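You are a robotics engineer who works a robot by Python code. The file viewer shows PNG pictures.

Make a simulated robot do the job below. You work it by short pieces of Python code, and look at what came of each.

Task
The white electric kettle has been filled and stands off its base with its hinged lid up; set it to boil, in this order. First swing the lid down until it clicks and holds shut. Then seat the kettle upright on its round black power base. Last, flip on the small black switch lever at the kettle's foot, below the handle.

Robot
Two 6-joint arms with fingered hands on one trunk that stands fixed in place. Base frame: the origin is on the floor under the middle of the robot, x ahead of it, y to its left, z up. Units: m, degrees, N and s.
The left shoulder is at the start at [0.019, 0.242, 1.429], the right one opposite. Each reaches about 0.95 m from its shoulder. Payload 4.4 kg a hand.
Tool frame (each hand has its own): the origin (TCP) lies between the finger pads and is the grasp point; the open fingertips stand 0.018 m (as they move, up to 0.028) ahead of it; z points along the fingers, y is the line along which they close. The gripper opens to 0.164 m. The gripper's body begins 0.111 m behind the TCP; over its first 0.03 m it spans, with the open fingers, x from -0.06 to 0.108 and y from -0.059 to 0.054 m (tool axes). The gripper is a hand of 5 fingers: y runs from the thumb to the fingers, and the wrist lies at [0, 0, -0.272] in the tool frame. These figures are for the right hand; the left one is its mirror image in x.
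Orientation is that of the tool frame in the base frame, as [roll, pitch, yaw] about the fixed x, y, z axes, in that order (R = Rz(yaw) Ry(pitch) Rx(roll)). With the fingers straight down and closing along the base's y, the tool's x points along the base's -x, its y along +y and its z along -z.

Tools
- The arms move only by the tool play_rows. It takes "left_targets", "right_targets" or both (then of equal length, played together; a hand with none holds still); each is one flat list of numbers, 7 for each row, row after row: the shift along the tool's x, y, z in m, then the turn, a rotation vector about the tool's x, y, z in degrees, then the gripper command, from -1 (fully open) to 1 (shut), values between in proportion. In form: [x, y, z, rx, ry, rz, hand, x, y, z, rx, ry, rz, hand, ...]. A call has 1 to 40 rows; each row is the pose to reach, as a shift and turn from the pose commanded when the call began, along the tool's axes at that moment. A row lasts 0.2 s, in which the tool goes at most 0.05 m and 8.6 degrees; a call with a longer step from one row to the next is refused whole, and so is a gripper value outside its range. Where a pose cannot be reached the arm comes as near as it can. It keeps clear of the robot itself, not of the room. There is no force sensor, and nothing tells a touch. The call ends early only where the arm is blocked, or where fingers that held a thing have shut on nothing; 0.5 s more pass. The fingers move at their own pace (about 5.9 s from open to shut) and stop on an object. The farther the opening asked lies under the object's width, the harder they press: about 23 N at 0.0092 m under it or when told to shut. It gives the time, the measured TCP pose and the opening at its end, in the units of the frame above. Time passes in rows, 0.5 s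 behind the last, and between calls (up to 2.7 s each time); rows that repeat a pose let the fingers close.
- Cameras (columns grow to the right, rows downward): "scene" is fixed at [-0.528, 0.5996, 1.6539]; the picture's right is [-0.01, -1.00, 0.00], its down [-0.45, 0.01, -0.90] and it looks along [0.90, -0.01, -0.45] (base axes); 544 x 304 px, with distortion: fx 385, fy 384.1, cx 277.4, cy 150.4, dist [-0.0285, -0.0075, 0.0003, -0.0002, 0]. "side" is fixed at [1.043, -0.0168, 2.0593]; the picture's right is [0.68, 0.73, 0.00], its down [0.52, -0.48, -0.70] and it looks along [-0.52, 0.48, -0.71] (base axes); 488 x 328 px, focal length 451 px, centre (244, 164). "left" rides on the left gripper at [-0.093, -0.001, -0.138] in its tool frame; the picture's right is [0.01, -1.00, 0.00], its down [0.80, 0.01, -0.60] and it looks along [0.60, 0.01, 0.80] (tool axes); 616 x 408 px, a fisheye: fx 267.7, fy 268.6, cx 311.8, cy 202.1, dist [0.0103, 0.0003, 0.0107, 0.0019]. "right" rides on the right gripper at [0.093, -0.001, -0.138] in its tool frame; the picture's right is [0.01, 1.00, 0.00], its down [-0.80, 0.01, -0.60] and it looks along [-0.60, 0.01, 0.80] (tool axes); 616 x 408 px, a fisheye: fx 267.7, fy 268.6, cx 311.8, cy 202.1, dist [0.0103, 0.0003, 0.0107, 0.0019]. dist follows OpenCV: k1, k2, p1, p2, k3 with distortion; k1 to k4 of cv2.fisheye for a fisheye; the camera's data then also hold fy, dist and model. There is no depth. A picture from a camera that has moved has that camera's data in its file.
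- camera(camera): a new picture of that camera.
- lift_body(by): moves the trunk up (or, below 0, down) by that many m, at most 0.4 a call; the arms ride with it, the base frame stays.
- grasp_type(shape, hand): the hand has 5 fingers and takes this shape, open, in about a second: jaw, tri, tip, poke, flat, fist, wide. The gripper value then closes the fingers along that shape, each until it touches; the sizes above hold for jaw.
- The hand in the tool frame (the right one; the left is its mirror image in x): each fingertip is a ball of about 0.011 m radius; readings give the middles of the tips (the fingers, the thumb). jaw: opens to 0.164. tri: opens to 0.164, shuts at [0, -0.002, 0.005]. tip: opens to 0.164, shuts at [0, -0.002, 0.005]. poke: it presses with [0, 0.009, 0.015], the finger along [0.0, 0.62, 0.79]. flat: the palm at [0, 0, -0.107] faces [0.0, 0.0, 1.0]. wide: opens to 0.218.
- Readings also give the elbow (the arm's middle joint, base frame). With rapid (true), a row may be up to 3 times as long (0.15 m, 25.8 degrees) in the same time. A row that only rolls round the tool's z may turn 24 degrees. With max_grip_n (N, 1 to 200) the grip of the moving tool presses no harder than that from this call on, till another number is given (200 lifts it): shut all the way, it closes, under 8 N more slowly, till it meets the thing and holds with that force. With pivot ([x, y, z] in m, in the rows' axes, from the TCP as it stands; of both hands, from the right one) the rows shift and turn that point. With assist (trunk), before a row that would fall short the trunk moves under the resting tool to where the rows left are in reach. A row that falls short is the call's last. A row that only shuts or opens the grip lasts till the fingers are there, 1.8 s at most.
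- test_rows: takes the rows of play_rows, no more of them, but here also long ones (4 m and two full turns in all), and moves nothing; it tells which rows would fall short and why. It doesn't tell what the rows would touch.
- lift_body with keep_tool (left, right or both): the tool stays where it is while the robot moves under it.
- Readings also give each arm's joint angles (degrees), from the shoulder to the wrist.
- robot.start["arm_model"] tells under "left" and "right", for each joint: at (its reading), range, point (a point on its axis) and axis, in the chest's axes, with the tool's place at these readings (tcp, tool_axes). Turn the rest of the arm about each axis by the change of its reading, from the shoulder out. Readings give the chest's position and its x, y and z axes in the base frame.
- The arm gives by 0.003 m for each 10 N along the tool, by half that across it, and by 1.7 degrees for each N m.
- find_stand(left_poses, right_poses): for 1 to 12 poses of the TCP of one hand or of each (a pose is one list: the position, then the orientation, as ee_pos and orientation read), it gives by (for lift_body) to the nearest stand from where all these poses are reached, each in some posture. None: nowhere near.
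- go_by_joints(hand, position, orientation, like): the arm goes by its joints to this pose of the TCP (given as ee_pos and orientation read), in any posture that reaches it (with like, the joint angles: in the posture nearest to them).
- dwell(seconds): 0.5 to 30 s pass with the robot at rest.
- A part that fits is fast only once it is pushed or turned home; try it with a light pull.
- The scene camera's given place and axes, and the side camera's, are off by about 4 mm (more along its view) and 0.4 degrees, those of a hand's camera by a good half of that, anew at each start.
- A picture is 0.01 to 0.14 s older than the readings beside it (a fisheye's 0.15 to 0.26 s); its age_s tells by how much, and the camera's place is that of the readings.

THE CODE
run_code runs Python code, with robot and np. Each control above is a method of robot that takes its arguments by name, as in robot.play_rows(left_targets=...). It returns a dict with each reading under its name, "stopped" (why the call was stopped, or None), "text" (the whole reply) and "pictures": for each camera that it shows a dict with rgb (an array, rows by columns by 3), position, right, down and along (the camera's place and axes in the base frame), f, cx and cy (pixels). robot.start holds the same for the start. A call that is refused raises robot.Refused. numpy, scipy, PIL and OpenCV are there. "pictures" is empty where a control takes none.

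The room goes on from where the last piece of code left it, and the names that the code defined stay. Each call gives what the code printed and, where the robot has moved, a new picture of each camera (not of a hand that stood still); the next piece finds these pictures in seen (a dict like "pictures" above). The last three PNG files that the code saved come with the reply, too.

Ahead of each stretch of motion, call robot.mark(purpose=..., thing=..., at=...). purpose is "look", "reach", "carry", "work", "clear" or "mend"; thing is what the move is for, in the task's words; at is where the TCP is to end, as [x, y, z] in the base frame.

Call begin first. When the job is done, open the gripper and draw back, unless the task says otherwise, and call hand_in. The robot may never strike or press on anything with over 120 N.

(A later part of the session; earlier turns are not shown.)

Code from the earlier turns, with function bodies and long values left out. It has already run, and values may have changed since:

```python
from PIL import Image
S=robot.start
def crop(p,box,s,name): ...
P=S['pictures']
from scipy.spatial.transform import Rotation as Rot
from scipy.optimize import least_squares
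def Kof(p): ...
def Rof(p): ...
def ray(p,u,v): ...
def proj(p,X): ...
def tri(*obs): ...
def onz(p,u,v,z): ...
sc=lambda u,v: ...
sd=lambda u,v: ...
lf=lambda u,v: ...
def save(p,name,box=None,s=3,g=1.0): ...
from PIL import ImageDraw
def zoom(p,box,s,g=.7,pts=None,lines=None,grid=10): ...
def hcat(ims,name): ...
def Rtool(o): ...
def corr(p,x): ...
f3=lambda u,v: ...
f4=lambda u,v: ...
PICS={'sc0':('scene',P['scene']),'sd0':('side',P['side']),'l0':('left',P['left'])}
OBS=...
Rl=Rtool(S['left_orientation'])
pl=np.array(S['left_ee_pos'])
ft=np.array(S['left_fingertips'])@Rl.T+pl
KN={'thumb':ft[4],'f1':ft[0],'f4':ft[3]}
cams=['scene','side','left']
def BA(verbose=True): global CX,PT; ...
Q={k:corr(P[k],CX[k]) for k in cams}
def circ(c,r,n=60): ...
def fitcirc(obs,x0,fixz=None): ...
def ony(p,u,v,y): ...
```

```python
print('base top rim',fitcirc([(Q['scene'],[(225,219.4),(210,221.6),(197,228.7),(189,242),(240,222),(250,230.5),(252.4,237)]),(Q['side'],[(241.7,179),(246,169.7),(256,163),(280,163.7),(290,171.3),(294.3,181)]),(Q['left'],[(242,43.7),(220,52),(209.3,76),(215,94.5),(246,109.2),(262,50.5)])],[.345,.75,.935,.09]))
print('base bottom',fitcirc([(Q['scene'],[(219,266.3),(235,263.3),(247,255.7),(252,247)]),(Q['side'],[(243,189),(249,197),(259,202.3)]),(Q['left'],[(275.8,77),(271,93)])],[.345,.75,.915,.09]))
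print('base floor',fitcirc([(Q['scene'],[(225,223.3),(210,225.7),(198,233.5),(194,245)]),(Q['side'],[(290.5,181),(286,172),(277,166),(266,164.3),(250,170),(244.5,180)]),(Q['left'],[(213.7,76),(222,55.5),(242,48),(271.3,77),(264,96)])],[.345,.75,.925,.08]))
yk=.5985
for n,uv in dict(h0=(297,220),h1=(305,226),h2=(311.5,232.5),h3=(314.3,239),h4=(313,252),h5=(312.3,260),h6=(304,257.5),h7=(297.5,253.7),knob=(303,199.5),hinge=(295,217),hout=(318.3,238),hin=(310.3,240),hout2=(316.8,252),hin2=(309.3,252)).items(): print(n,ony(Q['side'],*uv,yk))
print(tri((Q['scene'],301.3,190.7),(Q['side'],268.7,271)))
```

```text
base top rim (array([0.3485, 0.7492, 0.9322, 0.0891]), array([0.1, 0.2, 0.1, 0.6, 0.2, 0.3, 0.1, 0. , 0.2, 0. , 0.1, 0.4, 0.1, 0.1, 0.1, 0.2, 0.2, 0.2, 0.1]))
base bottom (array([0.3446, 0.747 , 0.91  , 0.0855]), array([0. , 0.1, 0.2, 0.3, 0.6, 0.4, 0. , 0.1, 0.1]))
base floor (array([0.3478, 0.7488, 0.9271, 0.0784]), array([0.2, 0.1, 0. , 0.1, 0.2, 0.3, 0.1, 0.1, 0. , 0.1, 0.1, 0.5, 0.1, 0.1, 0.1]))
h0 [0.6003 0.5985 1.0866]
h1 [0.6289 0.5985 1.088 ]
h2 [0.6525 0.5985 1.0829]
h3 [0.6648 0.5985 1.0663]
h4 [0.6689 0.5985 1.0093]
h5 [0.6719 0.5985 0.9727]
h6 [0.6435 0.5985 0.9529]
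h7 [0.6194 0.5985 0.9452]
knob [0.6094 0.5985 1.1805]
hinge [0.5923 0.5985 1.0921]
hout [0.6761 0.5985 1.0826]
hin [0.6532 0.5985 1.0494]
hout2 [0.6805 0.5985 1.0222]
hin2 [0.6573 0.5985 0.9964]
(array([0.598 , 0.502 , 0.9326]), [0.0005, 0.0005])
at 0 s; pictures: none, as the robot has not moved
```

```python
AM=S['arm_model']['left']
def fk(q,st=None):
    st=st or CUR
    pts=np.array(AM['point'],float);ax=np.array(AM['axis'],float);tcp=np.array(AM['tcp']);T=np.array(AM['tool_axes']).T
    for i in range(7):
        if i==2: continue
        R=Rot.from_rotvec(ax[i]/np.linalg.norm(ax[i])*np.radians(q[i]-AM['at'][i])).as_matrix();o=pts[i].copy()
        pts[i+1:]=(pts[i+1:]-o)@R.T+o;ax[i+1:]=ax[i+1:]@R.T;tcp=R@(tcp-o)+o;T=R@T
    C=np.array(st['chest axes']).T;c=np.array(st['chest position'])
    return C@tcp+c,C@T,pts@C.T+c
CUR=S
print(fk(AM['at']),S['left_ee_pos'])
idx=[0,1,3,4,5,6];rg=np.array(AM['range'])
def ik(p,R,q0):
    def full(x): q=np.zeros(7);q[idx]=x;return q
    def res(x):
        t,T,_=fk(full(x));return np.r_[t-p,.2*Rot.from_matrix(T@R.T).as_rotvec()]
    o=least_squares(res,np.clip(np.array(q0)[idx],rg[idx,0]+.01,rg[idx,1]-.01),bounds=(rg[idx,0],rg[idx,1]))
    return full(o.x),np.linalg.norm(o.fun)
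R0=np.diag([-1.,1,-1])
def ori(psi,tilt,side=0):
    # tilt: fingers lean toward azimuth psi; side>0: thumb lower
    return Rot.from_euler('z',psi,degrees=True).as_matrix()@Rot.from_euler('y',-tilt,degrees=True).as_matrix()@Rot.from_euler('x',side,degrees=True).as_matrix()@R0
def dbox(X,lo,hi): return np.linalg.norm(np.maximum(0,np.maximum(lo-X,X-hi)),axis=-1)
def cabd(X): return np.minimum(dbox(X,np.array([.22,.678,1.375]),np.array([2,1,2.2])),dbox(X,np.array([.58,.645,1.44]),np.array([.72,1,1.54])))
def clear(p,R,q):
    _,_,J=fk(q)
    hb=np.array([[x,y,z] for x in(-.064,.064) for y in(-.06,.06) for z in(-.173,-.14,-.11)])@R.T+p
    cam=R@np.array([-.093,0,-.138])+p
    seg=lambda a,b:np.linspace(a,b,12)
    return dict(hand=cabd(hb).min().round(3),cam=(cabd(cam)-.03).round(3),wrist=(cabd(seg(p+R@[0,0,-.17],J[5])).min()-.055).round(3),fore=(cabd(seg(J[5],J[3])).min()-.065).round(3))
TH=np.array([0,-.0963,.0036])
q0=S['left_joint angles']
def show(n,p,R):
    q,e=ik(np.array(p),R,q0);J=fk(q)[2];print(n,np.round(p,3),q.round(0),round(e,4),'elb',J[3].round(2),'wr',J[5].round(2),clear(np.array(p),R,q))
for psi,t,sdd in [(55,35,0),(55,30,15),(45,25,20),(60,20,20),(40,30,25)]:
    R=ori(psi,t,sdd);print(psi,t,sdd,'thumb dir',R@[0,-.34,.94])
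    show(' push0',np.array([.63,.59,1.195])-R@TH,R);show(' push1',np.array([.515,.59,1.12])-R@TH,R)
for psi,t in [(10,30),(10,40),(20,35),(15,45)]:
    print(psi,t);show(' grasp',[.5445,.5987,1.06],ori(psi,t))
    for d in (0,20): show(' place',[.348,.749,1.11],ori(psi+d,t))
```

```text
(array([0.3634, 0.5661, 1.4943]), array([[-1.    ,  0.0014,  0.0052],
       [ 0.0014,  1.    ,  0.0009],
       [-0.0052,  0.0009, -1.    ]]), array([[0.0199, 0.1707, 1.4293],
       [0.0194, 0.2427, 1.4293],
       [0.0207, 0.315 , 1.507 ],
       [0.0546, 0.4838, 1.6874],
       [0.1476, 0.5238, 1.7276],
       [0.3621, 0.5658, 1.7662],
       [0.3624, 0.5659, 1.7112]])) [0.3721, 0.5652, 1.4911]
55 35 0 thumb dir [ 0.5878  0.2466 -0.77  ]
 push0 [0.55  0.644 1.198] [-46. 147.   0.  94. -85.  20.  -1.] 0.0276 elb [0.19 0.46 1.64] wr [0.42 0.54 1.43] {'hand': np.float64(0.034), 'cam': np.float64(0.008), 'wrist': np.float64(0.065), 'fore': np.float64(0.076)}
 push1 [0.435 0.644 1.123] [  -7.   81.    0.  111. -135.   78.  -11.] 0.0 elb [0.03 0.59 1.37] wr [0.35 0.52 1.35] {'hand': np.float64(0.083), 'cam': np.float64(0.063), 'wrist': np.float64(0.1), 'fore': np.float64(0.065)}
55 30 15 thumb dir [ 0.3554  0.3591 -0.8625]
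 push0 [0.546 0.631 1.22 ] [-41. 147.   0.  94. -73.  32. -13.] 0.0649 elb [0.18 0.46 1.66] wr [0.43 0.52 1.46] {'hand': np.float64(0.039), 'cam': np.float64(0.026), 'wrist': np.float64(0.084), 'fore': np.float64(0.088)}
 push1 [0.431 0.631 1.145] [-47. 147.   0. 105. -92.  36.  11.] 0.0195 elb [0.19 0.46 1.64] wr [0.39 0.5  1.38] {'hand': np.float64(0.08), 'cam': np.float64(0.058), 'wrist': np.float64(0.108), 'fore': np.float64(0.114)}
45 25 20 thumb dir [ 0.2973  0.3001 -0.9059]
 push0 [0.556 0.642 1.228] [-42. 147.   0.  90. -66.  33. -30.] 0.0694 elb [0.18 0.46 1.66] wr [0.44 0.54 1.47] {'hand': np.float64(0.02), 'cam': np.float64(0.018), 'wrist': np.float64(0.062), 'fore': np.float64(0.073)}
 push1 [0.441 0.642 1.153] [-47. 147.   0. 100. -83.  36.  -9.] 0.021 elb [0.19 0.46 1.64] wr [0.4  0.52 1.39] {'hand': np.float64(0.059), 'cam': np.float64(0.051), 'wrist': np.float64(0.089), 'fore': np.float64(0.098)}
60 20 20 thumb dir [ 0.1692  0.2971 -0.9393]
 push0 [0.546 0.624 1.229] [-40. 147.   0.  88. -53.  40. -28.] 0.0885 elb [0.18 0.46 1.66] wr [0.44 0.54 1.49] {'hand': np.float64(0.03), 'cam': np.float64(0.01), 'wrist': np.float64(0.057), 'fore': np.float64(0.07)}
 push1 [0.431 0.624 1.154] [-46. 147.   0.  97. -66.  41. -13.] 0.0377 elb [0.19 0.46 1.64] wr [0.41 0.52 1.41] {'hand': np.float64(0.064), 'cam': np.float64(0.048), 'wrist': np.float64(0.088), 'fore': np.float64(0.089)}
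40 30 25 thumb dir [ 0.3241  0.3883 -0.8622]
 push0 [0.558 0.642 1.233] [-40. 147.   0.  94. -82.  32. -19.] 0.0713 elb [0.18 0.46 1.66] wr [0.43 0.52 1.46] {'hand': np.float64(0.035), 'cam': np.float64(0.034), 'wrist': np.float64(0.08), 'fore': np.float64(0.092)}
 push1 [0.443 0.642 1.158] [-46. 147.   0. 105. -99.  38.   4.] 0.0258 elb [0.19 0.46 1.64] wr [0.39 0.49 1.39] {'hand': np.float64(0.075), 'cam': np.float64(0.063), 'wrist': np.float64(0.108), 'fore': np.float64(0.118)}
10 30
 grasp [0.544 0.599 1.06 ] [   7.   63.    0.   89. -123.   67.  -78.] 0.0 elb [0.08 0.56 1.27] wr [0.41 0.58 1.3 ] {'hand': np.float64(0.136), 'cam': np.float64(0.138), 'wrist': np.float64(0.075), 'fore': np.float64(0.065)}
 place [0.348 0.749 1.11 ] [ -52.  111.    0.   75.  -17.   32. -143.] 0.0282 elb [0.04 0.58 1.53] wr [0.24 0.76 1.34] {'hand': np.float64(0.083), 'cam': np.float64(0.069), 'wrist': np.float64(-0.019), 'fore': np.float64(-0.046)}
 place [0.348 0.749 1.11 ] [-44. 111.   0.  85. -67.  27. -76.] 0.038 elb [0.04 0.58 1.53] wr [0.28 0.7  1.34] {'hand': np.float64(0.083), 'cam': np.float64(0.069), 'wrist': np.float64(-0.02), 'fore': np.float64(-0.065)}
10 40
 grasp [0.544 0.599 1.06 ] [  -1.   65.    0.   95. -127.   52.  -72.] 0.0 elb [0.04 0.56 1.28] wr [0.37 0.57 1.27] {'hand': np.float64(0.145), 'cam': np.float64(0.141), 'wrist': np.float64(0.098), 'fore': np.float64(0.087)}
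 place [0.348 0.749 1.11 ] [ -56.  107.    0.   76.   11.   27. -172.] 0.0357 elb [0.02 0.59 1.52] wr [0.19 0.76 1.31] {'hand': np.float64(0.091), 'cam': np.float64(0.07), 'wrist': np.float64(0.019), 'fore': np.float64(-0.0)}
 place [0.348 0.749 1.11 ] [ -54.  111.    0.   94. -160.   11.   18.] 0.0512 elb [0.04 0.58 1.53] wr [0.23 0.67 1.28] {'hand': np.float64(0.091), 'cam': np.float64(0.07), 'wrist': np.float64(0.041), 'fore': np.float64(-0.004)}
20 35
 grasp [0.544 0.599 1.06 ] [   4.   61.    0.   95. -134.   65.  -62.] 0.0 elb [0.07 0.55 1.26] wr [0.4  0.55 1.28] {'hand': np.float64(0.142), 'cam': np.float64(0.139), 'wrist': np.float64(0.107), 'fore': np.float64(0.097)}
 place [0.348 0.749 1.11 ] [ -53.  111.    0.   79.  -14.   21. -137.] 0.043 elb [0.04 0.58 1.53] wr [0.23 0.74 1.32] {'hand': np.float64(0.087), 'cam': np.float64(0.069), 'wrist': np.float64(0.001), 'fore': np.float64(-0.035)}
 place [0.348 0.749 1.11 ] [ -43.  111.    0.   96. -115.   29.  -19.] 0.0409 elb [0.04 0.58 1.53] wr [0.28 0.64 1.32] {'hand': np.float64(0.087), 'cam': np.float64(0.069), 'wrist': np.float64(0.012), 'fore': np.float64(-0.016)}
15 45
 grasp [0.544 0.599 1.06 ] [  -4.   63.    0.   99. -137.   49.  -61.] 0.0 elb [0.03 0.56 1.27] wr [0.36 0.55 1.25] {'hand': np.float64(0.153), 'cam': np.float64(0.145), 'wrist': np.float64(0.123), 'fore': np.float64(0.106)}
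 place [0.348 0.749 1.11 ] [ -53.  104.    0.   79.   12.   21. -172.] 0.0456 elb [0.01 0.59 1.51] wr [0.19 0.75 1.29] {'hand': np.float64(0.097), 'cam': np.float64(0.072), 'wrist': np.float64(0.035), 'fore': np.float64(0.013)}
 place [0.348 0.749 1.11 ] [ -50.  108.    0.  103. -164.   29.   23.] 0.0464 elb [0.03 0.58 1.52] wr [0.24 0.62 1.27] {'hand': np.float64(0.097), 'cam': np.float64(0.072), 'wrist': np.float64(0.066), 'fore': np.float64(0.023)}
at 0 s; pictures: none, as the robot has not moved
```

```python
tl=lambda X:Rl.T@(X-pl)
print('thumb joint',tl(tri((Q['side'],209,52.5),(Q['left'],463,228))[0]),'finger joint',tl(tri((Q['side'],271,35.3),(Q['left'],120,159))[0]))
for z in (1.0,1.03,1.06,1.08): 
    w=onz(Q['left'],*f4(574,91),z);print('water',z,np.hypot(w[0]-.5445,w[1]-.5987),'wall r',np.interp(z,[.935,1.106],[.079,.06]))
KC=np.array([.5445,.5987]);Z0=.912
def rk(z): return np.interp(z,[.912,.922,.935,1.106],[.0765,.077,.079,.06])
def cloud():
    t=np.radians(np.arange(0,360,2.));L=[]
    for z in np.arange(.912,1.1061,.002):
        a=np.abs(t-np.pi);r=rk(z)+.022*np.clip((z-1.076)/.03,0,1)**1.5*np.exp(-(a/.33)**2)
        L.append(np.c_[r*np.cos(t),r*np.sin(t),np.full(len(t),z)])
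    for r in np.arange(.005,.058,.004): L.append(np.c_[r*np.cos(t),r*np.sin(t),np.full(len(t),1.112 if r>.01 else 1.13)][::2])
    hp=np.array([[.058,0,1.09],[.1,0,1.088],[.12,0,1.068],[.126,0,.975],[.1,0,.955],[.075,0,.948]])
    for a,b in zip(hp[:-1],hp[1:]):
        for d in np.vstack([np.eye(3),-np.eye(3)])*.009: L.append(np.linspace(a,b,20)+d)
    return np.vstack(L)+[*KC,0]
from scipy.spatial import cKDTree
from scipy.optimize import linprog
CL=cloud();KT=cKDTree(CL)
hcat([zoom(Q['scene'],(240,110,320,225),9,pts=CL[::37]),zoom(Q['side'],(245,170,325,285),9,pts=CL[::37])],'a.png')
def rod(i,a):
    s=np.linspace(0,.1,41)[:,None]
    if i<4: return np.array([[-.043,-.014,.014,.043][i],.052,-.084])+s*[0,np.sin(a),np.cos(a)]
    return np.array([0,-.055,-.088])+s*[0,-np.sin(a),np.cos(a)]
def contacts(p,R,a0=24):
    out=[]
    for i in range(5):
        c=None
        for a in np.radians(np.arange(a0,-24,-.5)):
            X=rod(i,a)@R.T+p;d,j=KT.query(X,distance_upper_bound=.012)
            k=d.argmin()
            if d[k]<.011:
                n=CL[j[k]]-X[k];n/=np.linalg.norm(n);sg=1 if i<4 else -1
                c=dict(i=i,a=np.degrees(a),s=k*.0025,P=CL[j[k]],n=n,cd=R@np.array([0,-sg*np.cos(a),np.sin(a)]));break
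        out.append(c)
    return out
def maxW(cs,mu,com=np.array([.5495,.5987,.995])):
    cs=[c for c in cs if c];cols=[];Aub=np.zeros((len(cs),len(cs)*12+1));b=[]
    for k,c in enumerate(cs):
        n=c['n'];t1=np.cross(n,[0,0,1.]);t1/=np.linalg.norm(t1)+1e-9;t2=np.cross(n,t1)
        for j,t in enumerate(np.arange(12)*np.pi/6):
            f=n+mu*(np.cos(t)*t1+np.sin(t)*t2);cols.append(np.r_[f,np.cross(c['P']-com,f)]);Aub[k,k*12+j]=f@c['cd']*c['s']/.1
        b.append(23 if c['i']==4 else 8)
    A=np.c_[np.array(cols).T,[0,0,-1,0,0,0]]
    o=linprog(np.r_[np.zeros(len(cols)),-1],A_ub=Aub,b_ub=b,A_eq=A,b_eq=np.zeros(6),bounds=(0,200))
    return round(-o.fun,1) if o.success else 0
def ev(psi,t,z,u,a0=24):
    R=ori(psi,t);p=np.array([*(KC+u*np.array([np.cos(np.radians(psi)),np.sin(np.radians(psi))])),z]);cs=contacts(p,R,a0)
    T=(CL-p)@R;m=(abs(T[:,0])<.064)&(abs(T[:,1])<.06)
    print((psi,t,z,u),[maxW(cs,mu) for mu in(.5,.8)],'palm',round(T[m,2].min()+.107,3),[(round(c['a']),round(c['s'],3),round(float(c['P'][2]),3),round(np.degrees(np.arctan2(*(c['P'][:2]-KC)[::-1])))) if c else None for c in cs])
for a in [(0,0,1.09,0),(10,30,1.08,0),(10,45,1.07,0),(10,45,1.07,-.01),(10,45,1.08,0),(10,45,1.09,0),(25,45,1.07,0),(25,45,1.085,0),(10,60,1.07,0),(10,60,1.07,-.01),(10,60,1.08,-.01),(10,75,1.06,-.01),(10,90,1.052,-.015),(70,80,1.03,-.02),(70,90,1.03,-.02)]: ev(*a)
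```

```text
thumb joint [-0.0171 -0.0691 -0.0567] finger joint [-0.0558  0.0761 -0.0575]
water 1.0 0.0642995402477767 wall r 0.07177777777777779
water 1.03 0.06484083240322998 wall r 0.06844444444444445
water 1.06 0.06544175152081766 wall r 0.06511111111111112
water 1.08 0.06587469120714122 wall r 0.06288888888888888
(0, 0, 1.09, 0) [14.6, 36.2] palm 0.067 [(5, np.float64(0.1), 1.074, 54), (15, np.float64(0.068), 1.106, 78), (15, np.float64(0.068), 1.106, 102), (5, np.float64(0.1), 1.074, 126), (12, np.float64(0.072), 1.106, -90)]
(10, 30, 1.08, 0) [8.8, 31.7] palm 0.044 [(7, np.float64(0.075), 1.106, 72), (18, np.float64(0.06), 1.106, 102), (15, np.float64(0.065), 1.09, 118), (11, np.float64(0.1), 1.046, 122), (14, np.float64(0.058), 1.106, -94)]
(10, 45, 1.07, 0) [15.6, 33.3] palm 0.024 [(12, np.float64(0.062), 1.112, 88), (20, np.float64(0.045), 1.106, 116), (16, np.float64(0.072), 1.07, 116), (14, np.float64(0.1), 1.03, 116), (14, np.float64(0.065), 1.086, -94)]
(10, 45, 1.07, -0.01) [15.2, 31.2] palm 0.031 [(14, np.float64(0.072), 1.106, 92), (16, np.float64(0.055), 1.1, 118), (14, np.float64(0.09), 1.056, 114), (12, np.float64(0.1), 1.028, 122), (12, np.float64(0.082), 1.074, -92)]
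(10, 45, 1.08, 0) [14.9, 32.4] palm 0.031 [(7, np.float64(0.075), 1.112, 80), (17, np.float64(0.06), 1.106, 108), (15, np.float64(0.075), 1.078, 114), (14, np.float64(0.1), 1.04, 116), (13, np.float64(0.068), 1.094, -92)]
(10, 45, 1.09, 0) [9.5, 24.2] palm 0.038 [(4, np.float64(0.09), 1.112, 68), (15, np.float64(0.072), 1.106, 100), (14, np.float64(0.075), 1.086, 114), (12, np.float64(0.1), 1.048, 116), (12, np.float64(0.072), 1.1, -90)]
(25, 45, 1.07, 0) [17.9, 37.4] palm 0.028 [(12, np.float64(0.062), 1.112, 104), (20, np.float64(0.048), 1.106, 130), (16, np.float64(0.07), 1.07, 132), (14, np.float64(0.1), 1.03, 130), (14, np.float64(0.068), 1.084, -78)]
(25, 45, 1.085, 0) [8.9, 25.2] palm 0.039 [(6, np.float64(0.082), 1.112, 88), (16, np.float64(0.065), 1.106, 120), (15, np.float64(0.078), 1.08, 128), (13, np.float64(0.1), 1.044, 130), (12, np.float64(0.07), 1.098, -76)]
(10, 60, 1.07, 0) [11.6, 25.3] palm 0.019 [(12, np.float64(0.065), 1.112, 96), (18, np.float64(0.052), 1.098, 118), (16, np.float64(0.072), 1.064, 116), (16, np.float64(0.09), 1.03, 114), (14, np.float64(0.072), 1.078, -92)]
(10, 60, 1.07, -0.01) [13.3, 26.6] palm 0.028 [(12, np.float64(0.078), 1.106, 96), (15, np.float64(0.072), 1.088, 112), (15, np.float64(0.085), 1.058, 114), (15, np.float64(0.1), 1.026, 114), (12, np.float64(0.088), 1.07, -90)]
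(10, 60, 1.08, -0.01) [13.0, 26.6] palm 0.033 [(9, np.float64(0.082), 1.112, 92), (15, np.float64(0.072), 1.098, 112), (14, np.float64(0.088), 1.066, 112), (14, np.float64(0.1), 1.036, 114), (12, np.float64(0.088), 1.08, -90)]
(10, 75, 1.06, -0.01) [14.7, 28.1] palm 0.027 [(15, np.float64(0.068), 1.106, 114), (16, np.float64(0.075), 1.076, 114), (16, np.float64(0.082), 1.046, 114), (17, np.float64(0.088), 1.018, 116), (13, np.float64(0.085), 1.06, -92)]
(10, 90, 1.052, -0.015) [8.0, 19.8] palm 0.041 [(12, np.float64(0.085), 1.094, 112), (15, np.float64(0.082), 1.064, 114), (16, np.float64(0.08), 1.036, 116), (19, np.float64(0.078), 1.008, 118), (13, np.float64(0.088), 1.05, -94)]
(70, 80, 1.03, -0.02) [9.8, 22.3] palm 0.055 [(15, np.float64(0.08), 1.072, 174), (16, np.float64(0.082), 1.044, 176), (17, np.float64(0.088), 1.016, 176), (18, np.float64(0.09), 0.986, 178), (14, np.float64(0.095), 1.028, -32)]
(70, 90, 1.03, -0.02) [8.3, 19.9] palm 0.051 [(13, np.float64(0.09), 1.072, 172), (15, np.float64(0.088), 1.042, 174), (18, np.float64(0.082), 1.014, 178), (20, np.float64(0.08), 0.986, 180), (14, np.float64(0.092), 1.028, -34)]
at 0 s; pictures: a.png
```

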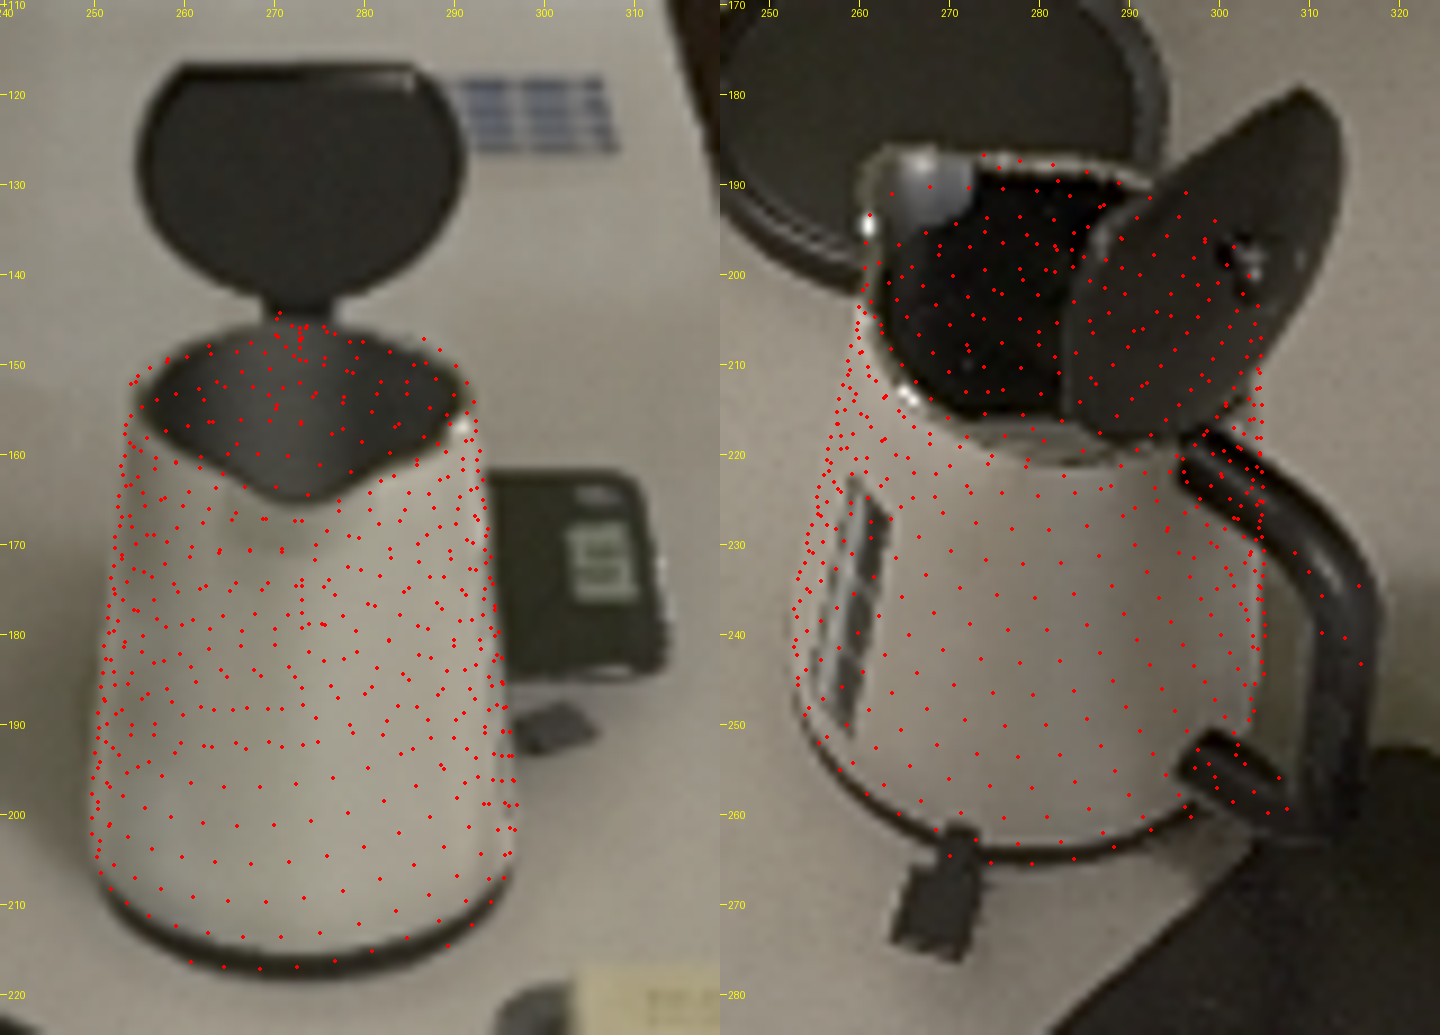

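```python
print([ony(Q['side'],*f3(*uv),.645) for uv in [(950,200),(1032,245)]])
def cabd(X): return np.minimum(dbox(X,np.array([.17,.668,1.415]),np.array([2,1,2.2])),dbox(X,np.array([.55,.63,1.48]),np.array([.69,1,1.56])))
eul=lambda R:Rot.from_matrix(R).as_euler('xyz',degrees=True)
def rows_for(poses,st):
    p0=np.array(st[0]);R0_=st[1];out=[]
    for p,R,g in poses: out+=list(R0_.T@(np.array(p)-p0))+list(Rot.from_matrix(R0_.T@R).as_rotvec(degrees=True))+[g]
    return [float(v) for v in out]
CUR=dict(S);CUR['chest position']=[.016,0,1.4283+.055]
q0=[0,60,0,95,-130,65,-60]
for psi,t,sdd in [(55,35,15),(50,38,10)]:
    R=ori(psi,t,sdd);print(psi,t,sdd,'thumb dir',R@[0,-.4,.92])
    show(' look',[.46,.52,1.33],R)
    show(' pre',np.array([.635,.58,1.24])-R@TH,R);show(' push0',np.array([.63,.58,1.195])-R@TH,R);show(' push1',np.array([.515,.58,1.12])-R@TH,R)
for psi,t in [(22,45),(22,50)]:
    print(psi,t);show(' grasp',[.54,.597,1.07],ori(psi,t))
    for d in (15,28,40,55): show(' place%d'%d,[.345,.745,1.11],ori(psi+d,t))
R=ori(55,35,15)
print(robot.test_rows(left_targets=rows_for([([.372,.48,1.47],Rl,-1),([.46,.52,1.33],R,-1)],(pl,Rl)))['text'])
L=[[*p,*eul(R_)] for p,R_ in [(np.array([.635,.58,1.24])-R@TH,R),([.54,.597,1.07],ori(22,45)),([.345,.745,1.11],ori(50,45))]]
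print(robot.find_stand(left_poses=[[float(v) for v in l] for l in L]))
```

```text
[array([0.5585, 0.645 , 1.5304]), array([0.6306, 0.645 , 1.5301])]
55 35 15 thumb dir [ 0.4479  0.3811 -0.8127]
 look [0.46 0.52 1.33] [  20.   77.    0.  123. -126.  115.   -8.] 0.0469 elb [0.12 0.58 1.43] wr [0.37 0.4  1.55] {'hand': np.float64(0.145), 'cam': np.float64(0.114), 'wrist': np.float64(0.184), 'fore': np.float64(0.033)}
 pre [0.55  0.619 1.263] [  33.   52.    0.   91. -164.  114.  -38.] 0.012 elb [0.22 0.5  1.33] wr [0.51 0.47 1.49] {'hand': np.float64(0.048), 'cam': np.float64(0.033), 'wrist': np.float64(0.085), 'fore': np.float64(0.102)}
 push0 [0.545 0.619 1.218] [  28.   51.    0.   91. -164.  110.  -37.] 0.0149 elb [0.2  0.5  1.31] wr [0.5  0.47 1.44] {'hand': np.float64(0.074), 'cam': np.float64(0.047), 'wrist': np.float64(0.107), 'fore': np.float64(0.104)}
 push1 [0.43  0.619 1.143] [   6.   54.    0.  109. -162.  108.  -25.] 0.0 elb [0.09 0.53 1.28] wr [0.4  0.46 1.36] {'hand': np.float64(0.12), 'cam': np.float64(0.099), 'wrist': np.float64(0.148), 'fore': np.float64(0.131)}
50 38 10 thumb dir [ 0.5654  0.3095 -0.7687]
 look [0.46 0.52 1.33] [  20.   75.    0.  126. -131.  115.  -12.] 0.0228 elb [0.13 0.58 1.42] wr [0.36 0.39 1.54] {'hand': np.float64(0.14), 'cam': np.float64(0.125), 'wrist': np.float64(0.191), 'fore': np.float64(0.035)}
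 pre [0.555 0.631 1.256] [  27.   55.    0.   95. -161.  106.  -39.] 0.0 elb [0.19 0.52 1.33] wr [0.49 0.47 1.47] {'hand': np.float64(0.039), 'cam': np.float64(0.03), 'wrist': np.float64(0.083), 'fore': np.float64(0.104)}
 push0 [0.55  0.631 1.211] [  23.   52.    0.   95. -164.  102.  -38.] 0.0 elb [0.18 0.51 1.3 ] wr [0.48 0.47 1.42] {'hand': np.float64(0.066), 'cam': np.float64(0.042), 'wrist': np.float64(0.098), 'fore': np.float64(0.115)}
 push1 [0.435 0.631 1.136] [  -2.   61.    0.  112. -157.   93.  -22.] 0.0 elb [0.05 0.55 1.31] wr [0.37 0.47 1.35] {'hand': np.float64(0.117), 'cam': np.float64(0.1), 'wrist': np.float64(0.141), 'fore': np.float64(0.104)}
22 45
 grasp [0.54  0.597 1.07 ] [  -5.   55.    0.   98. -150.   52.  -54.] 0.0 elb [0.03 0.53 1.28] wr [0.36 0.52 1.26] {'hand': np.float64(0.183), 'cam': np.float64(0.17), 'wrist': np.float64(0.154), 'fore': np.float64(0.135)}
 place15 [0.345 0.745 1.11 ] [ -49.  100.    0.  102. -164.   26.   16.] 0.0171 elb [-0.    0.59  1.54] wr [0.21 0.63 1.3 ] {'hand': np.float64(0.137), 'cam': np.float64(0.112), 'wrist': np.float64(0.067), 'fore': np.float64(0.004)}
 place28 [0.345 0.745 1.11 ] [ -48.  100.    0.  107. -163.   38.   24.] 0.0 elb [-0.    0.59  1.54] wr [0.22 0.6  1.3 ] {'hand': np.float64(0.137), 'cam': np.float64(0.112), 'wrist': np.float64(0.078), 'fore': np.float64(0.017)}
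 place40 [0.345 0.745 1.11 ] [ -33.   87.    0.  108. -154.   57.   11.] 0.0 elb [-0.03  0.59  1.47] wr [0.25 0.58 1.3 ] {'hand': np.float64(0.137), 'cam': np.float64(0.112), 'wrist': np.float64(0.091), 'fore': np.float64(0.037)}
 place55 [0.345 0.745 1.11 ] [ -19.   74.    0.  106. -155.   78.    8.] 0.0 elb [-0.01  0.58  1.39] wr [0.3  0.56 1.3 ] {'hand': np.float64(0.137), 'cam': np.float64(0.112), 'wrist': np.float64(0.103), 'fore': np.float64(0.059)}
22 50
 grasp [0.54  0.597 1.07 ] [  -7.   53.    0.   99. -157.   46.  -50.] 0.0 elb [0.02 0.53 1.27] wr [0.35 0.52 1.24] {'hand': np.float64(0.191), 'cam': np.float64(0.175), 'wrist': np.float64(0.171), 'fore': np.float64(0.149)}
 place15 [0.345 0.745 1.11 ] [ -45.   95.    0.  103. -164.   30.   11.] 0.0268 elb [-0.02  0.59  1.52] wr [0.21 0.62 1.29] {'hand': np.float64(0.145), 'cam': np.float64(0.115), 'wrist': np.float64(0.076), 'fore': np.float64(0.016)}
 place28 [0.345 0.745 1.11 ] [ -42.   92.    0.  108. -164.   45.   17.] 0.01 elb [-0.03  0.59  1.5 ] wr [0.22 0.59 1.29] {'hand': np.float64(0.145), 'cam': np.float64(0.115), 'wrist': np.float64(0.092), 'fore': np.float64(0.033)}
 place40 [0.345 0.745 1.11 ] [ -32.   81.    0.  110. -164.   61.   12.] 0.0 elb [-0.04  0.59  1.44] wr [0.25 0.56 1.28] {'hand': np.float64(0.145), 'cam': np.float64(0.115), 'wrist': np.float64(0.114), 'fore': np.float64(0.059)}
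 place55 [0.345 0.745 1.11 ] [ -19.   70.    0.  107. -164.   81.    7.] 0.0013 elb [-0.02  0.57  1.37] wr [0.3  0.54 1.29] {'hand': np.float64(0.145), 'cam': np.float64(0.115), 'wrist': np.float64(0.124), 'fore': np.float64(0.08)}
left hand would fall short: row 2 (row 2: joint 2 at its end (1 is at the shoulder); short by 0.064 m and 26.0 degrees; no clear posture reaches the last pose from here; it does with the tool turned by [-7.0, -10.0, -9.0] degrees about the base axes; with assist the robot looks for a place from which the rows are in reach)
left fingertips at the last pose, as now bent (base frame): [[0.397, 0.593, 1.369], [0.383, 0.574, 1.353], [0.37, 0.555, 1.337], [0.356, 0.536, 1.32], [0.543, 0.48, 1.307]]
{'stopped': None, 'text': 'by: None', 'by': None, 'pictures': {}}
at 0 s; pictures: scene, side
```

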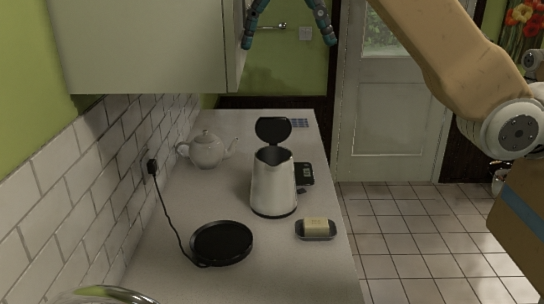

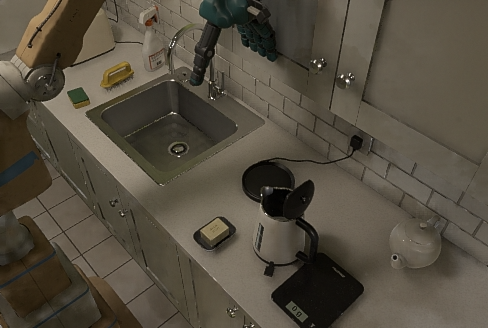

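```python
def marg(q): return np.minimum(q[idx]-rg[idx,0],rg[idx,1]-q[idx]).min()
def fs(*ps): return robot.find_stand(left_poses=[[float(v) for v in (*p,*eul(R_))] for p,R_ in ps])['by']
for t in (35,40,44):
  for psi in (45,52,60,70,80):
    o=[]
    for z in (1.085,1.11):
        q,e=ik(np.array([.346,.746,z]),ori(psi,t),[-25,80,0,105,-145,55,0]);o.append((q.round(0),round(e,3),fs(([.346,.746,z],ori(psi,t)))))
    print(t,psi,*o)
for psi,t,sdd in [(50,38,10),(45,32,5),(40,35,5),(40,30,10),(50,32,0),(35,30,10),(25,30,15)]:
    R=ori(psi,t,sdd);print(psi,t,sdd,'thumb dir',R@[0,-.4,.92],fs((np.array([.635,.58,1.235])-R@TH,R)))
    show(' pre',np.array([.635,.58,1.235])-R@TH,R);show(' push1',np.array([.515,.58,1.12])-R@TH,R)
for a in [(25,40,1.07,0),(25,40,1.065,0),(25,40,1.07,-.005),(30,40,1.07,0),(35,40,1.07,0),(25,35,1.07,0),(30,35,1.07,-.005),(25,40,1.075,-.005)]: ev(*a)
```

```text
35 45 (array([ -41.,   95.,    0.,   99., -135.,   32.,  -10.]), np.float64(0.0), -0.6) (array([ -53.,  111.,    0.,  100., -142.,   23.,   12.]), np.float64(0.007), None)
35 52 (array([ -36.,   91.,    0.,  100., -136.,   41.,   -8.]), np.float64(0.0), -0.6) (array([ -51.,  111.,    0.,  101., -139.,   28.,   15.]), np.float64(0.001), None)
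35 60 (array([ -30.,   86.,    0.,  101., -138.,   52.,   -5.]), np.float64(0.0), -0.6) (array([ -36.,   96.,    0.,  103., -133.,   46.,    3.]), np.float64(0.0), None)
35 70 (array([ -22.,   80.,    0.,  100., -140.,   65.,   -2.]), np.float64(0.0), 0.0) (array([ -26.,   87.,    0.,  102., -135.,   62.,    3.]), np.float64(0.0), None)
35 80 (array([ -15.,   74.,    0.,   98., -143.,   76.,    2.]), np.float64(0.0), 0.0) (array([ -17.,   80.,    0.,  100., -138.,   75.,    5.]), np.float64(0.0), 0.0)
40 45 (array([ -42.,   92.,    0.,  102., -150.,   33.,    1.]), np.float64(0.0), None) (array([ -56.,  111.,    0.,  103., -163.,   26.,   33.]), np.float64(0.005), -0.6)
40 52 (array([ -37.,   88.,    0.,  103., -148.,   43.,    1.]), np.float64(0.0), None) (array([ -48.,  104.,    0.,  105., -150.,   35.,   19.]), np.float64(0.0), -0.6)
40 60 (array([ -31.,   83.,    0.,  104., -148.,   54.,    1.]), np.float64(0.0), None) (array([ -36.,   93.,    0.,  105., -144.,   50.,    9.]), np.float64(0.0), -0.6)
40 70 (array([ -23.,   77.,    0.,  103., -149.,   67.,    2.]), np.float64(0.0), 0.0) (array([ -26.,   84.,    0.,  105., -145.,   65.,    6.]), np.float64(0.0), -0.6)
40 80 (array([ -15.,   71.,    0.,  101., -152.,   79.,    4.]), np.float64(0.0), 0.0) (array([ -17.,   76.,    0.,  103., -147.,   79.,    7.]), np.float64(0.0), 0.0)
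44 45 (array([ -42.,   89.,    0.,  103., -160.,   35.,    7.]), np.float64(0.0), None) (array([ -50.,  102.,    0.,  105., -164.,   32.,   25.]), np.float64(0.005), -0.6)
44 52 (array([ -37.,   85.,    0.,  105., -157.,   45.,    5.]), np.float64(0.0), None) (array([ -45.,   98.,    0.,  107., -158.,   40.,   20.]), np.float64(0.0), -0.6)
44 60 (array([ -31.,   80.,    0.,  105., -156.,   56.,    4.]), np.float64(0.0), 0.0) (array([ -35.,   89.,    0.,  107., -153.,   53.,   11.]), np.float64(0.0), -0.6)
44 70 (array([ -23.,   73.,    0.,  104., -157.,   69.,    4.]), np.float64(0.0), 0.0) (array([ -25.,   80.,    0.,  107., -152.,   68.,    8.]), np.float64(0.0), 0.0)
44 80 (array([ -15.,   67.,    0.,  102., -159.,   81.,    4.]), np.float64(0.0), 0.0) (array([ -17.,   73.,    0.,  104., -154.,   81.,    7.]), np.float64(0.0), 0.0)
50 38 10 thumb dir [ 0.5654  0.3095 -0.7687] 0.0
 pre [0.555 0.631 1.251] [  27.   54.    0.   95. -161.  105.  -39.] 0.0 elb [0.19 0.52 1.32] wr [0.49 0.47 1.46] {'hand': np.float64(0.042), 'cam': np.float64(0.03), 'wrist': np.float64(0.084), 'fore': np.float64(0.105)}
 push1 [0.435 0.631 1.136] [  -2.   61.    0.  112. -157.   93.  -22.] 0.0 elb [0.05 0.55 1.31] wr [0.37 0.47 1.35] {'hand': np.float64(0.117), 'cam': np.float64(0.1), 'wrist': np.float64(0.141), 'fore': np.float64(0.104)}
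45 32 5 thumb dir [ 0.5816  0.1314 -0.8068] 0.0
 pre [0.563 0.643 1.245] [  26.   61.    0.   90. -145.   97.  -43.] 0.0 elb [0.17 0.54 1.35] wr [0.48 0.52 1.47] {'hand': np.float64(0.015), 'cam': np.float64(-0.001), 'wrist': np.float64(0.047), 'fore': np.float64(0.062)}
 push1 [0.443 0.643 1.13 ] [  -6.   72.    0.  107. -140.   79.  -26.] 0.0 elb [0.03 0.58 1.37] wr [0.36 0.52 1.36] {'hand': np.float64(0.103), 'cam': np.float64(0.092), 'wrist': np.float64(0.098), 'fore': np.float64(0.055)}
40 35 5 thumb dir [ 0.6226  0.1069 -0.7793] 0.0
 pre [0.568 0.649 1.245] [  22.   64.    0.   92. -144.   91.  -46.] 0.0 elb [0.16 0.55 1.36] wr [0.46 0.53 1.47] {'hand': np.float64(0.015), 'cam': np.float64(0.0), 'wrist': np.float64(0.043), 'fore': np.float64(0.061)}
 push1 [0.448 0.649 1.13 ] [ -10.   74.    0.  108. -141.   71.  -27.] 0.0 elb [0.02 0.58 1.38] wr [0.34 0.53 1.35] {'hand': np.float64(0.104), 'cam': np.float64(0.093), 'wrist': np.float64(0.096), 'fore': np.float64(0.052)}
40 30 10 thumb dir [ 0.5242  0.1341 -0.8448] 0.0
 pre [0.567 0.646 1.253] [  29.   59.    0.   87. -149.  101.  -50.] 0.0 elb [0.19 0.53 1.35] wr [0.49 0.52 1.48] {'hand': np.float64(0.008), 'cam': np.float64(0.003), 'wrist': np.float64(0.045), 'fore': np.float64(0.055)}
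 push1 [0.447 0.646 1.138] [  -2.   70.    0.  106. -140.   84.  -33.] 0.0 elb [0.05 0.57 1.36] wr [0.37 0.52 1.37] {'hand': np.float64(0.092), 'cam': np.float64(0.088), 'wrist': np.float64(0.094), 'fore': np.float64(0.059)}
50 32 0 thumb dir [ 0.6198  0.1164 -0.7802] 0.0
 pre [0.56  0.64  1.238] [  23.   63.    0.   92. -142.   94.  -38.] 0.0 elb [0.16 0.55 1.36] wr [0.47 0.53 1.47] {'hand': np.float64(0.018), 'cam': np.float64(-0.005), 'wrist': np.float64(0.047), 'fore': np.float64(0.063)}
 push1 [0.44  0.64  1.123] [  -9.   73.    0.  108. -138.   74.  -21.] 0.0 elb [0.02 0.58 1.38] wr [0.35 0.53 1.35] {'hand': np.float64(0.113), 'cam': np.float64(0.098), 'wrist': np.float64(0.096), 'fore': np.float64(0.052)}
35 30 10 thumb dir [ 0.5338  0.0879 -0.8448] 0.0
 pre [0.573 0.651 1.253] [  29.   61.    0.   86. -146.   97.  -55.] 0.0 elb [0.19 0.54 1.36] wr [0.49 0.54 1.48] {'hand': np.float64(0.002), 'cam': np.float64(-0.001), 'wrist': np.float64(0.036), 'fore': np.float64(0.047)}
 push1 [0.453 0.651 1.138] [  -3.   72.    0.  104. -138.   79.  -37.] 0.0 elb [0.05 0.58 1.37] wr [0.37 0.54 1.37] {'hand': np.float64(0.09), 'cam': np.float64(0.087), 'wrist': np.float64(0.084), 'fore': np.float64(0.049)}
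25 30 15 thumb dir [ 0.5123  0.0753 -0.8593] 0.0
 pre [0.583 0.657 1.26 ] [  30.   61.    0.   85. -147.   96.  -64.] 0.0 elb [0.19 0.54 1.36] wr [0.49 0.54 1.49] {'hand': np.float64(0.0), 'cam': np.float64(0.007), 'wrist': np.float64(0.031), 'fore': np.float64(0.043)}
 push1 [0.463 0.657 1.145] [  -3.   72.    0.  104. -139.   78.  -46.] 0.0 elb [0.05 0.58 1.37] wr [0.37 0.54 1.37] {'hand': np.float64(0.081), 'cam': np.float64(0.085), 'wrist': np.float64(0.08), 'fore': np.float64(0.048)}
(25, 40, 1.07, 0) [13.1, 28.4] palm 0.031 [(12, np.float64(0.06), 1.112, 100), (20, np.float64(0.048), 1.106, 128), (16, np.float64(0.07), 1.072, 132), (13, np.float64(0.1), 1.03, 134), (14, np.float64(0.065), 1.088, -78)]
(25, 40, 1.065, 0) [14.2, 35.1] palm 0.027 [(15, np.float64(0.055), 1.112, 104), (22, np.float64(0.042), 1.106, 130), (18, np.float64(0.015), 1.106, 164), (14, np.float64(0.1), 1.026, 132), (15, np.float64(0.06), 1.086, -80)]
(25, 40, 1.07, -0.005) [16.4, 34.3] palm 0.034 [(13, np.float64(0.068), 1.106, 102), (19, np.float64(0.05), 1.106, 130), (15, np.float64(0.078), 1.066, 132), (12, np.float64(0.1), 1.03, 136), (13, np.float64(0.072), 1.082, -78)]
(30, 40, 1.07, 0) [12.0, 29.6] palm 0.033 [(12, np.float64(0.068), 1.106, 102), (20, np.float64(0.048), 1.106, 132), (24, np.float64(0.02), 1.106, 166), (14, np.float64(0.1), 1.032, 138), (14, np.float64(0.062), 1.09, -74)]
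(35, 40, 1.07, 0) [11.1, 27.2] palm 0.035 [(12, np.float64(0.068), 1.106, 108), (20, np.float64(0.048), 1.106, 138), (24, np.float64(0.022), 1.106, 168), (13, np.float64(0.1), 1.03, 144), (14, np.float64(0.065), 1.088, -68)]
(25, 35, 1.07, 0) [11.9, 33.1] palm 0.034 [(12, np.float64(0.068), 1.106, 94), (21, np.float64(0.048), 1.106, 124), (16, np.float64(0.065), 1.078, 134), (12, np.float64(0.1), 1.034, 136), (15, np.float64(0.058), 1.096, -80)]
(30, 35, 1.07, -0.005) [18.6, 37.2] palm 0.039 [(13, np.float64(0.068), 1.106, 104), (20, np.float64(0.05), 1.106, 132), (20, np.float64(0.028), 1.106, 164), (12, np.float64(0.1), 1.032, 144), (14, np.float64(0.068), 1.088, -74)]
(25, 40, 1.075, -0.005) [17.7, 35.3] palm 0.038 [(11, np.float64(0.075), 1.106, 98), (18, np.float64(0.055), 1.106, 128), (15, np.float64(0.08), 1.07, 130), (12, np.float64(0.1), 1.036, 136), (12, np.float64(0.075), 1.086, -76)]
at 0 s; pictures: scene, side
```

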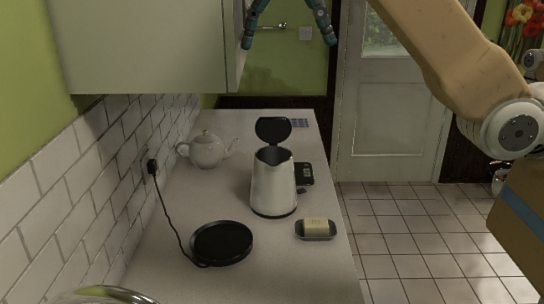

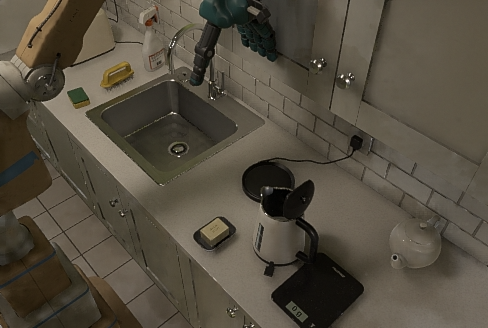

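```python
FT=np.array(S['left_fingertips'])
def setz(dz): 
    global CUR
    CUR=dict(S);CUR['chest position']=[.0167,-.0006,1.4251+dz]
Rp=ori(45,36,10)
lidc=np.array([[.59,y,z] for y in np.linspace(.54,.657,8) for z in np.linspace(1.11,1.212,8)]+[[.61,.598,1.17]])
KT2=cKDTree(np.vstack([CL,lidc]))
for p1,R1 in [([.372,.5652,1.491],Rl),([.375,.49,1.43],Rl),([.39,.47,1.40],ori(10,8)),([.42,.48,1.38],ori(15,12))]:
    setz(0);q1,e1=ik(np.array(p1),R1,S['left_joint angles']);setz(.05)
    p2=np.array([.62,.47,1.26])-Rp@TH
    q2,e2=ik(p2,Rp,[25,55,0,95,-150,100,-40]);print(p1,q1.round(0),round(e1,4),p2,q2.round(0),round(e2,4))
    for s in np.linspace(0,1,9):
        q=q1+(q2-q1)*s;p,R,J=fk(q);print('  ',p.round(3),'tips',(cabd(FT@R.T+p).min()-.011).round(3),{k:float(v) for k,v in clear(p,R,q).items()},'kettle',KT2.query(FT@R.T+p)[0].min().round(3))
```

```text
[0.372, 0.5652, 1.491] [  -2.  137.    0.   74.  -44.  100. -101.] 0.0 [0.545  0.5282 1.2764] [  28.   51.    0.  110. -158.  115.  -37.] 0.0156
   [0.372 0.565 1.541] tips -0.001 {'hand': 0.043, 'cam': 0.073, 'wrist': 0.048, 'fore': 0.038} kettle 0.366
   [0.352 0.612 1.483] tips -0.011 {'hand': 0.0, 'cam': 0.023, 'wrist': 0.01, 'fore': 0.005} kettle 0.34
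   [0.346 0.644 1.424] tips -0.011 {'hand': 0.0, 'cam': -0.008, 'wrist': -0.011, 'fore': -0.009} kettle 0.3
   [0.357 0.661 1.37 ] tips 0.02 {'hand': 0.0, 'cam': -0.021, 'wrist': -0.015, 'fore': -0.006} kettle 0.249
   [0.382 0.663 1.323] tips 0.062 {'hand': 0.0, 'cam': -0.017, 'wrist': -0.003, 'fore': 0.012} kettle 0.194
   [0.419 0.649 1.287] tips 0.088 {'hand': 0.0, 'cam': 0.002, 'wrist': 0.023, 'fore': 0.021} kettle 0.138
   [0.463 0.622 1.266] tips 0.103 {'hand': 0.02, 'cam': 0.034, 'wrist': 0.062, 'fore': 0.037} kettle 0.08
   [0.508 0.583 1.262] tips 0.107 {'hand': 0.063, 'cam': 0.058, 'wrist': 0.11, 'fore': 0.077} kettle 0.041
   [0.546 0.534 1.273] tips 0.111 {'hand': 0.114, 'cam': 0.09, 'wrist': 0.15, 'fore': 0.133} kettle 0.088
[0.375, 0.49, 1.43] [  5. 134.   0.  95. -46.  91. -85.] 0.0 [0.545  0.5282 1.2764] [  28.   51.    0.  110. -158.  115.  -37.] 0.0156
   [0.375 0.49  1.48 ] tips 0.074 {'hand': 0.118, 'cam': 0.143, 'wrist': 0.123, 'fore': 0.11} kettle 0.312
   [0.374 0.536 1.442] tips 0.026 {'hand': 0.077, 'cam': 0.101, 'wrist': 0.09, 'fore': 0.075} kettle 0.29
   [0.383 0.571 1.402] tips -0.006 {'hand': 0.047, 'cam': 0.073, 'wrist': 0.068, 'fore': 0.051} kettle 0.264
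   [0.401 0.594 1.365] tips 0.023 {'hand': 0.03, 'cam': 0.052, 'wrist': 0.057, 'fore': 0.034} kettle 0.216
   [0.427 0.604 1.331] tips 0.049 {'hand': 0.025, 'cam': 0.035, 'wrist': 0.059, 'fore': 0.027} kettle 0.165
   [0.458 0.603 1.305] tips 0.069 {'hand': 0.032, 'cam': 0.031, 'wrist': 0.071, 'fore': 0.029} kettle 0.115
   [0.49  0.59  1.286] tips 0.084 {'hand': 0.05, 'cam': 0.042, 'wrist': 0.094, 'fore': 0.039} kettle 0.074
   [0.521 0.566 1.275] tips 0.096 {'hand': 0.077, 'cam': 0.063, 'wrist': 0.12, 'fore': 0.079} kettle 0.061
   [0.546 0.534 1.273] tips 0.111 {'hand': 0.114, 'cam': 0.09, 'wrist': 0.15, 'fore': 0.133} kettle 0.088
[0.39, 0.47, 1.4] [ 17. 120.   0. 106. -60.  91. -61.] 0.0 [0.545  0.5282 1.2764] [  28.   51.    0.  110. -158.  115.  -37.] 0.0156
   [0.39 0.47 1.45] tips 0.088 {'hand': 0.131, 'cam': 0.146, 'wrist': 0.147, 'fore': 0.086} kettle 0.293
   [0.408 0.503 1.421] tips 0.054 {'hand': 0.104, 'cam': 0.114, 'wrist': 0.126, 'fore': 0.063} kettle 0.267
   [0.429 0.529 1.393] tips 0.029 {'hand': 0.085, 'cam': 0.089, 'wrist': 0.112, 'fore': 0.046} kettle 0.238
   [0.452 0.548 1.367] tips 0.024 {'hand': 0.072, 'cam': 0.07, 'wrist': 0.104, 'fore': 0.035} kettle 0.192
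   [0.475 0.559 1.343] tips 0.037 {'hand': 0.067, 'cam': 0.058, 'wrist': 0.103, 'fore': 0.03} kettle 0.15
   [0.498 0.563 1.321] tips 0.055 {'hand': 0.068, 'cam': 0.053, 'wrist': 0.109, 'fore': 0.031} kettle 0.116
   [0.518 0.56  1.302] tips 0.072 {'hand': 0.077, 'cam': 0.057, 'wrist': 0.113, 'fore': 0.048} kettle 0.092
   [0.534 0.55  1.286] tips 0.09 {'hand': 0.092, 'cam': 0.071, 'wrist': 0.127, 'fore': 0.087} kettle 0.084
   [0.546 0.534 1.273] tips 0.111 {'hand': 0.114, 'cam': 0.09, 'wrist': 0.15, 'fore': 0.133} kettle 0.088
[0.42, 0.48, 1.38] [ 10. 124.   0. 106. -61.  80. -58.] 0.0 [0.545  0.5282 1.2764] [  28.   51.    0.  110. -158.  115.  -37.] 0.0156
   [0.42 0.48 1.43] tips 0.076 {'hand': 0.12, 'cam': 0.123, 'wrist': 0.142, 'fore': 0.093} kettle 0.267
   [0.429 0.513 1.405] tips 0.043 {'hand': 0.093, 'cam': 0.096, 'wrist': 0.119, 'fore': 0.068} kettle 0.247
   [0.443 0.54  1.379] tips 0.024 {'hand': 0.074, 'cam': 0.076, 'wrist': 0.104, 'fore': 0.049} kettle 0.213
   [0.46  0.559 1.355] tips 0.03 {'hand': 0.061, 'cam': 0.059, 'wrist': 0.095, 'fore': 0.037} kettle 0.172
   [0.48  0.57  1.333] tips 0.046 {'hand': 0.056, 'cam': 0.048, 'wrist': 0.094, 'fore': 0.031} kettle 0.135
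   [0.5   0.573 1.313] tips 0.062 {'hand': 0.059, 'cam': 0.045, 'wrist': 0.101, 'fore': 0.032} kettle 0.103
   [0.519 0.568 1.297] tips 0.077 {'hand': 0.07, 'cam': 0.052, 'wrist': 0.11, 'fore': 0.046} kettle 0.083
   [0.535 0.555 1.283] tips 0.092 {'hand': 0.088, 'cam': 0.068, 'wrist': 0.126, 'fore': 0.085} kettle 0.079
   [0.546 0.534 1.273] tips 0.111 {'hand': 0.114, 'cam': 0.09, 'wrist': 0.15, 'fore': 0.133} kettle 0.088
at 0 s; pictures: none, as the robot has not moved
```

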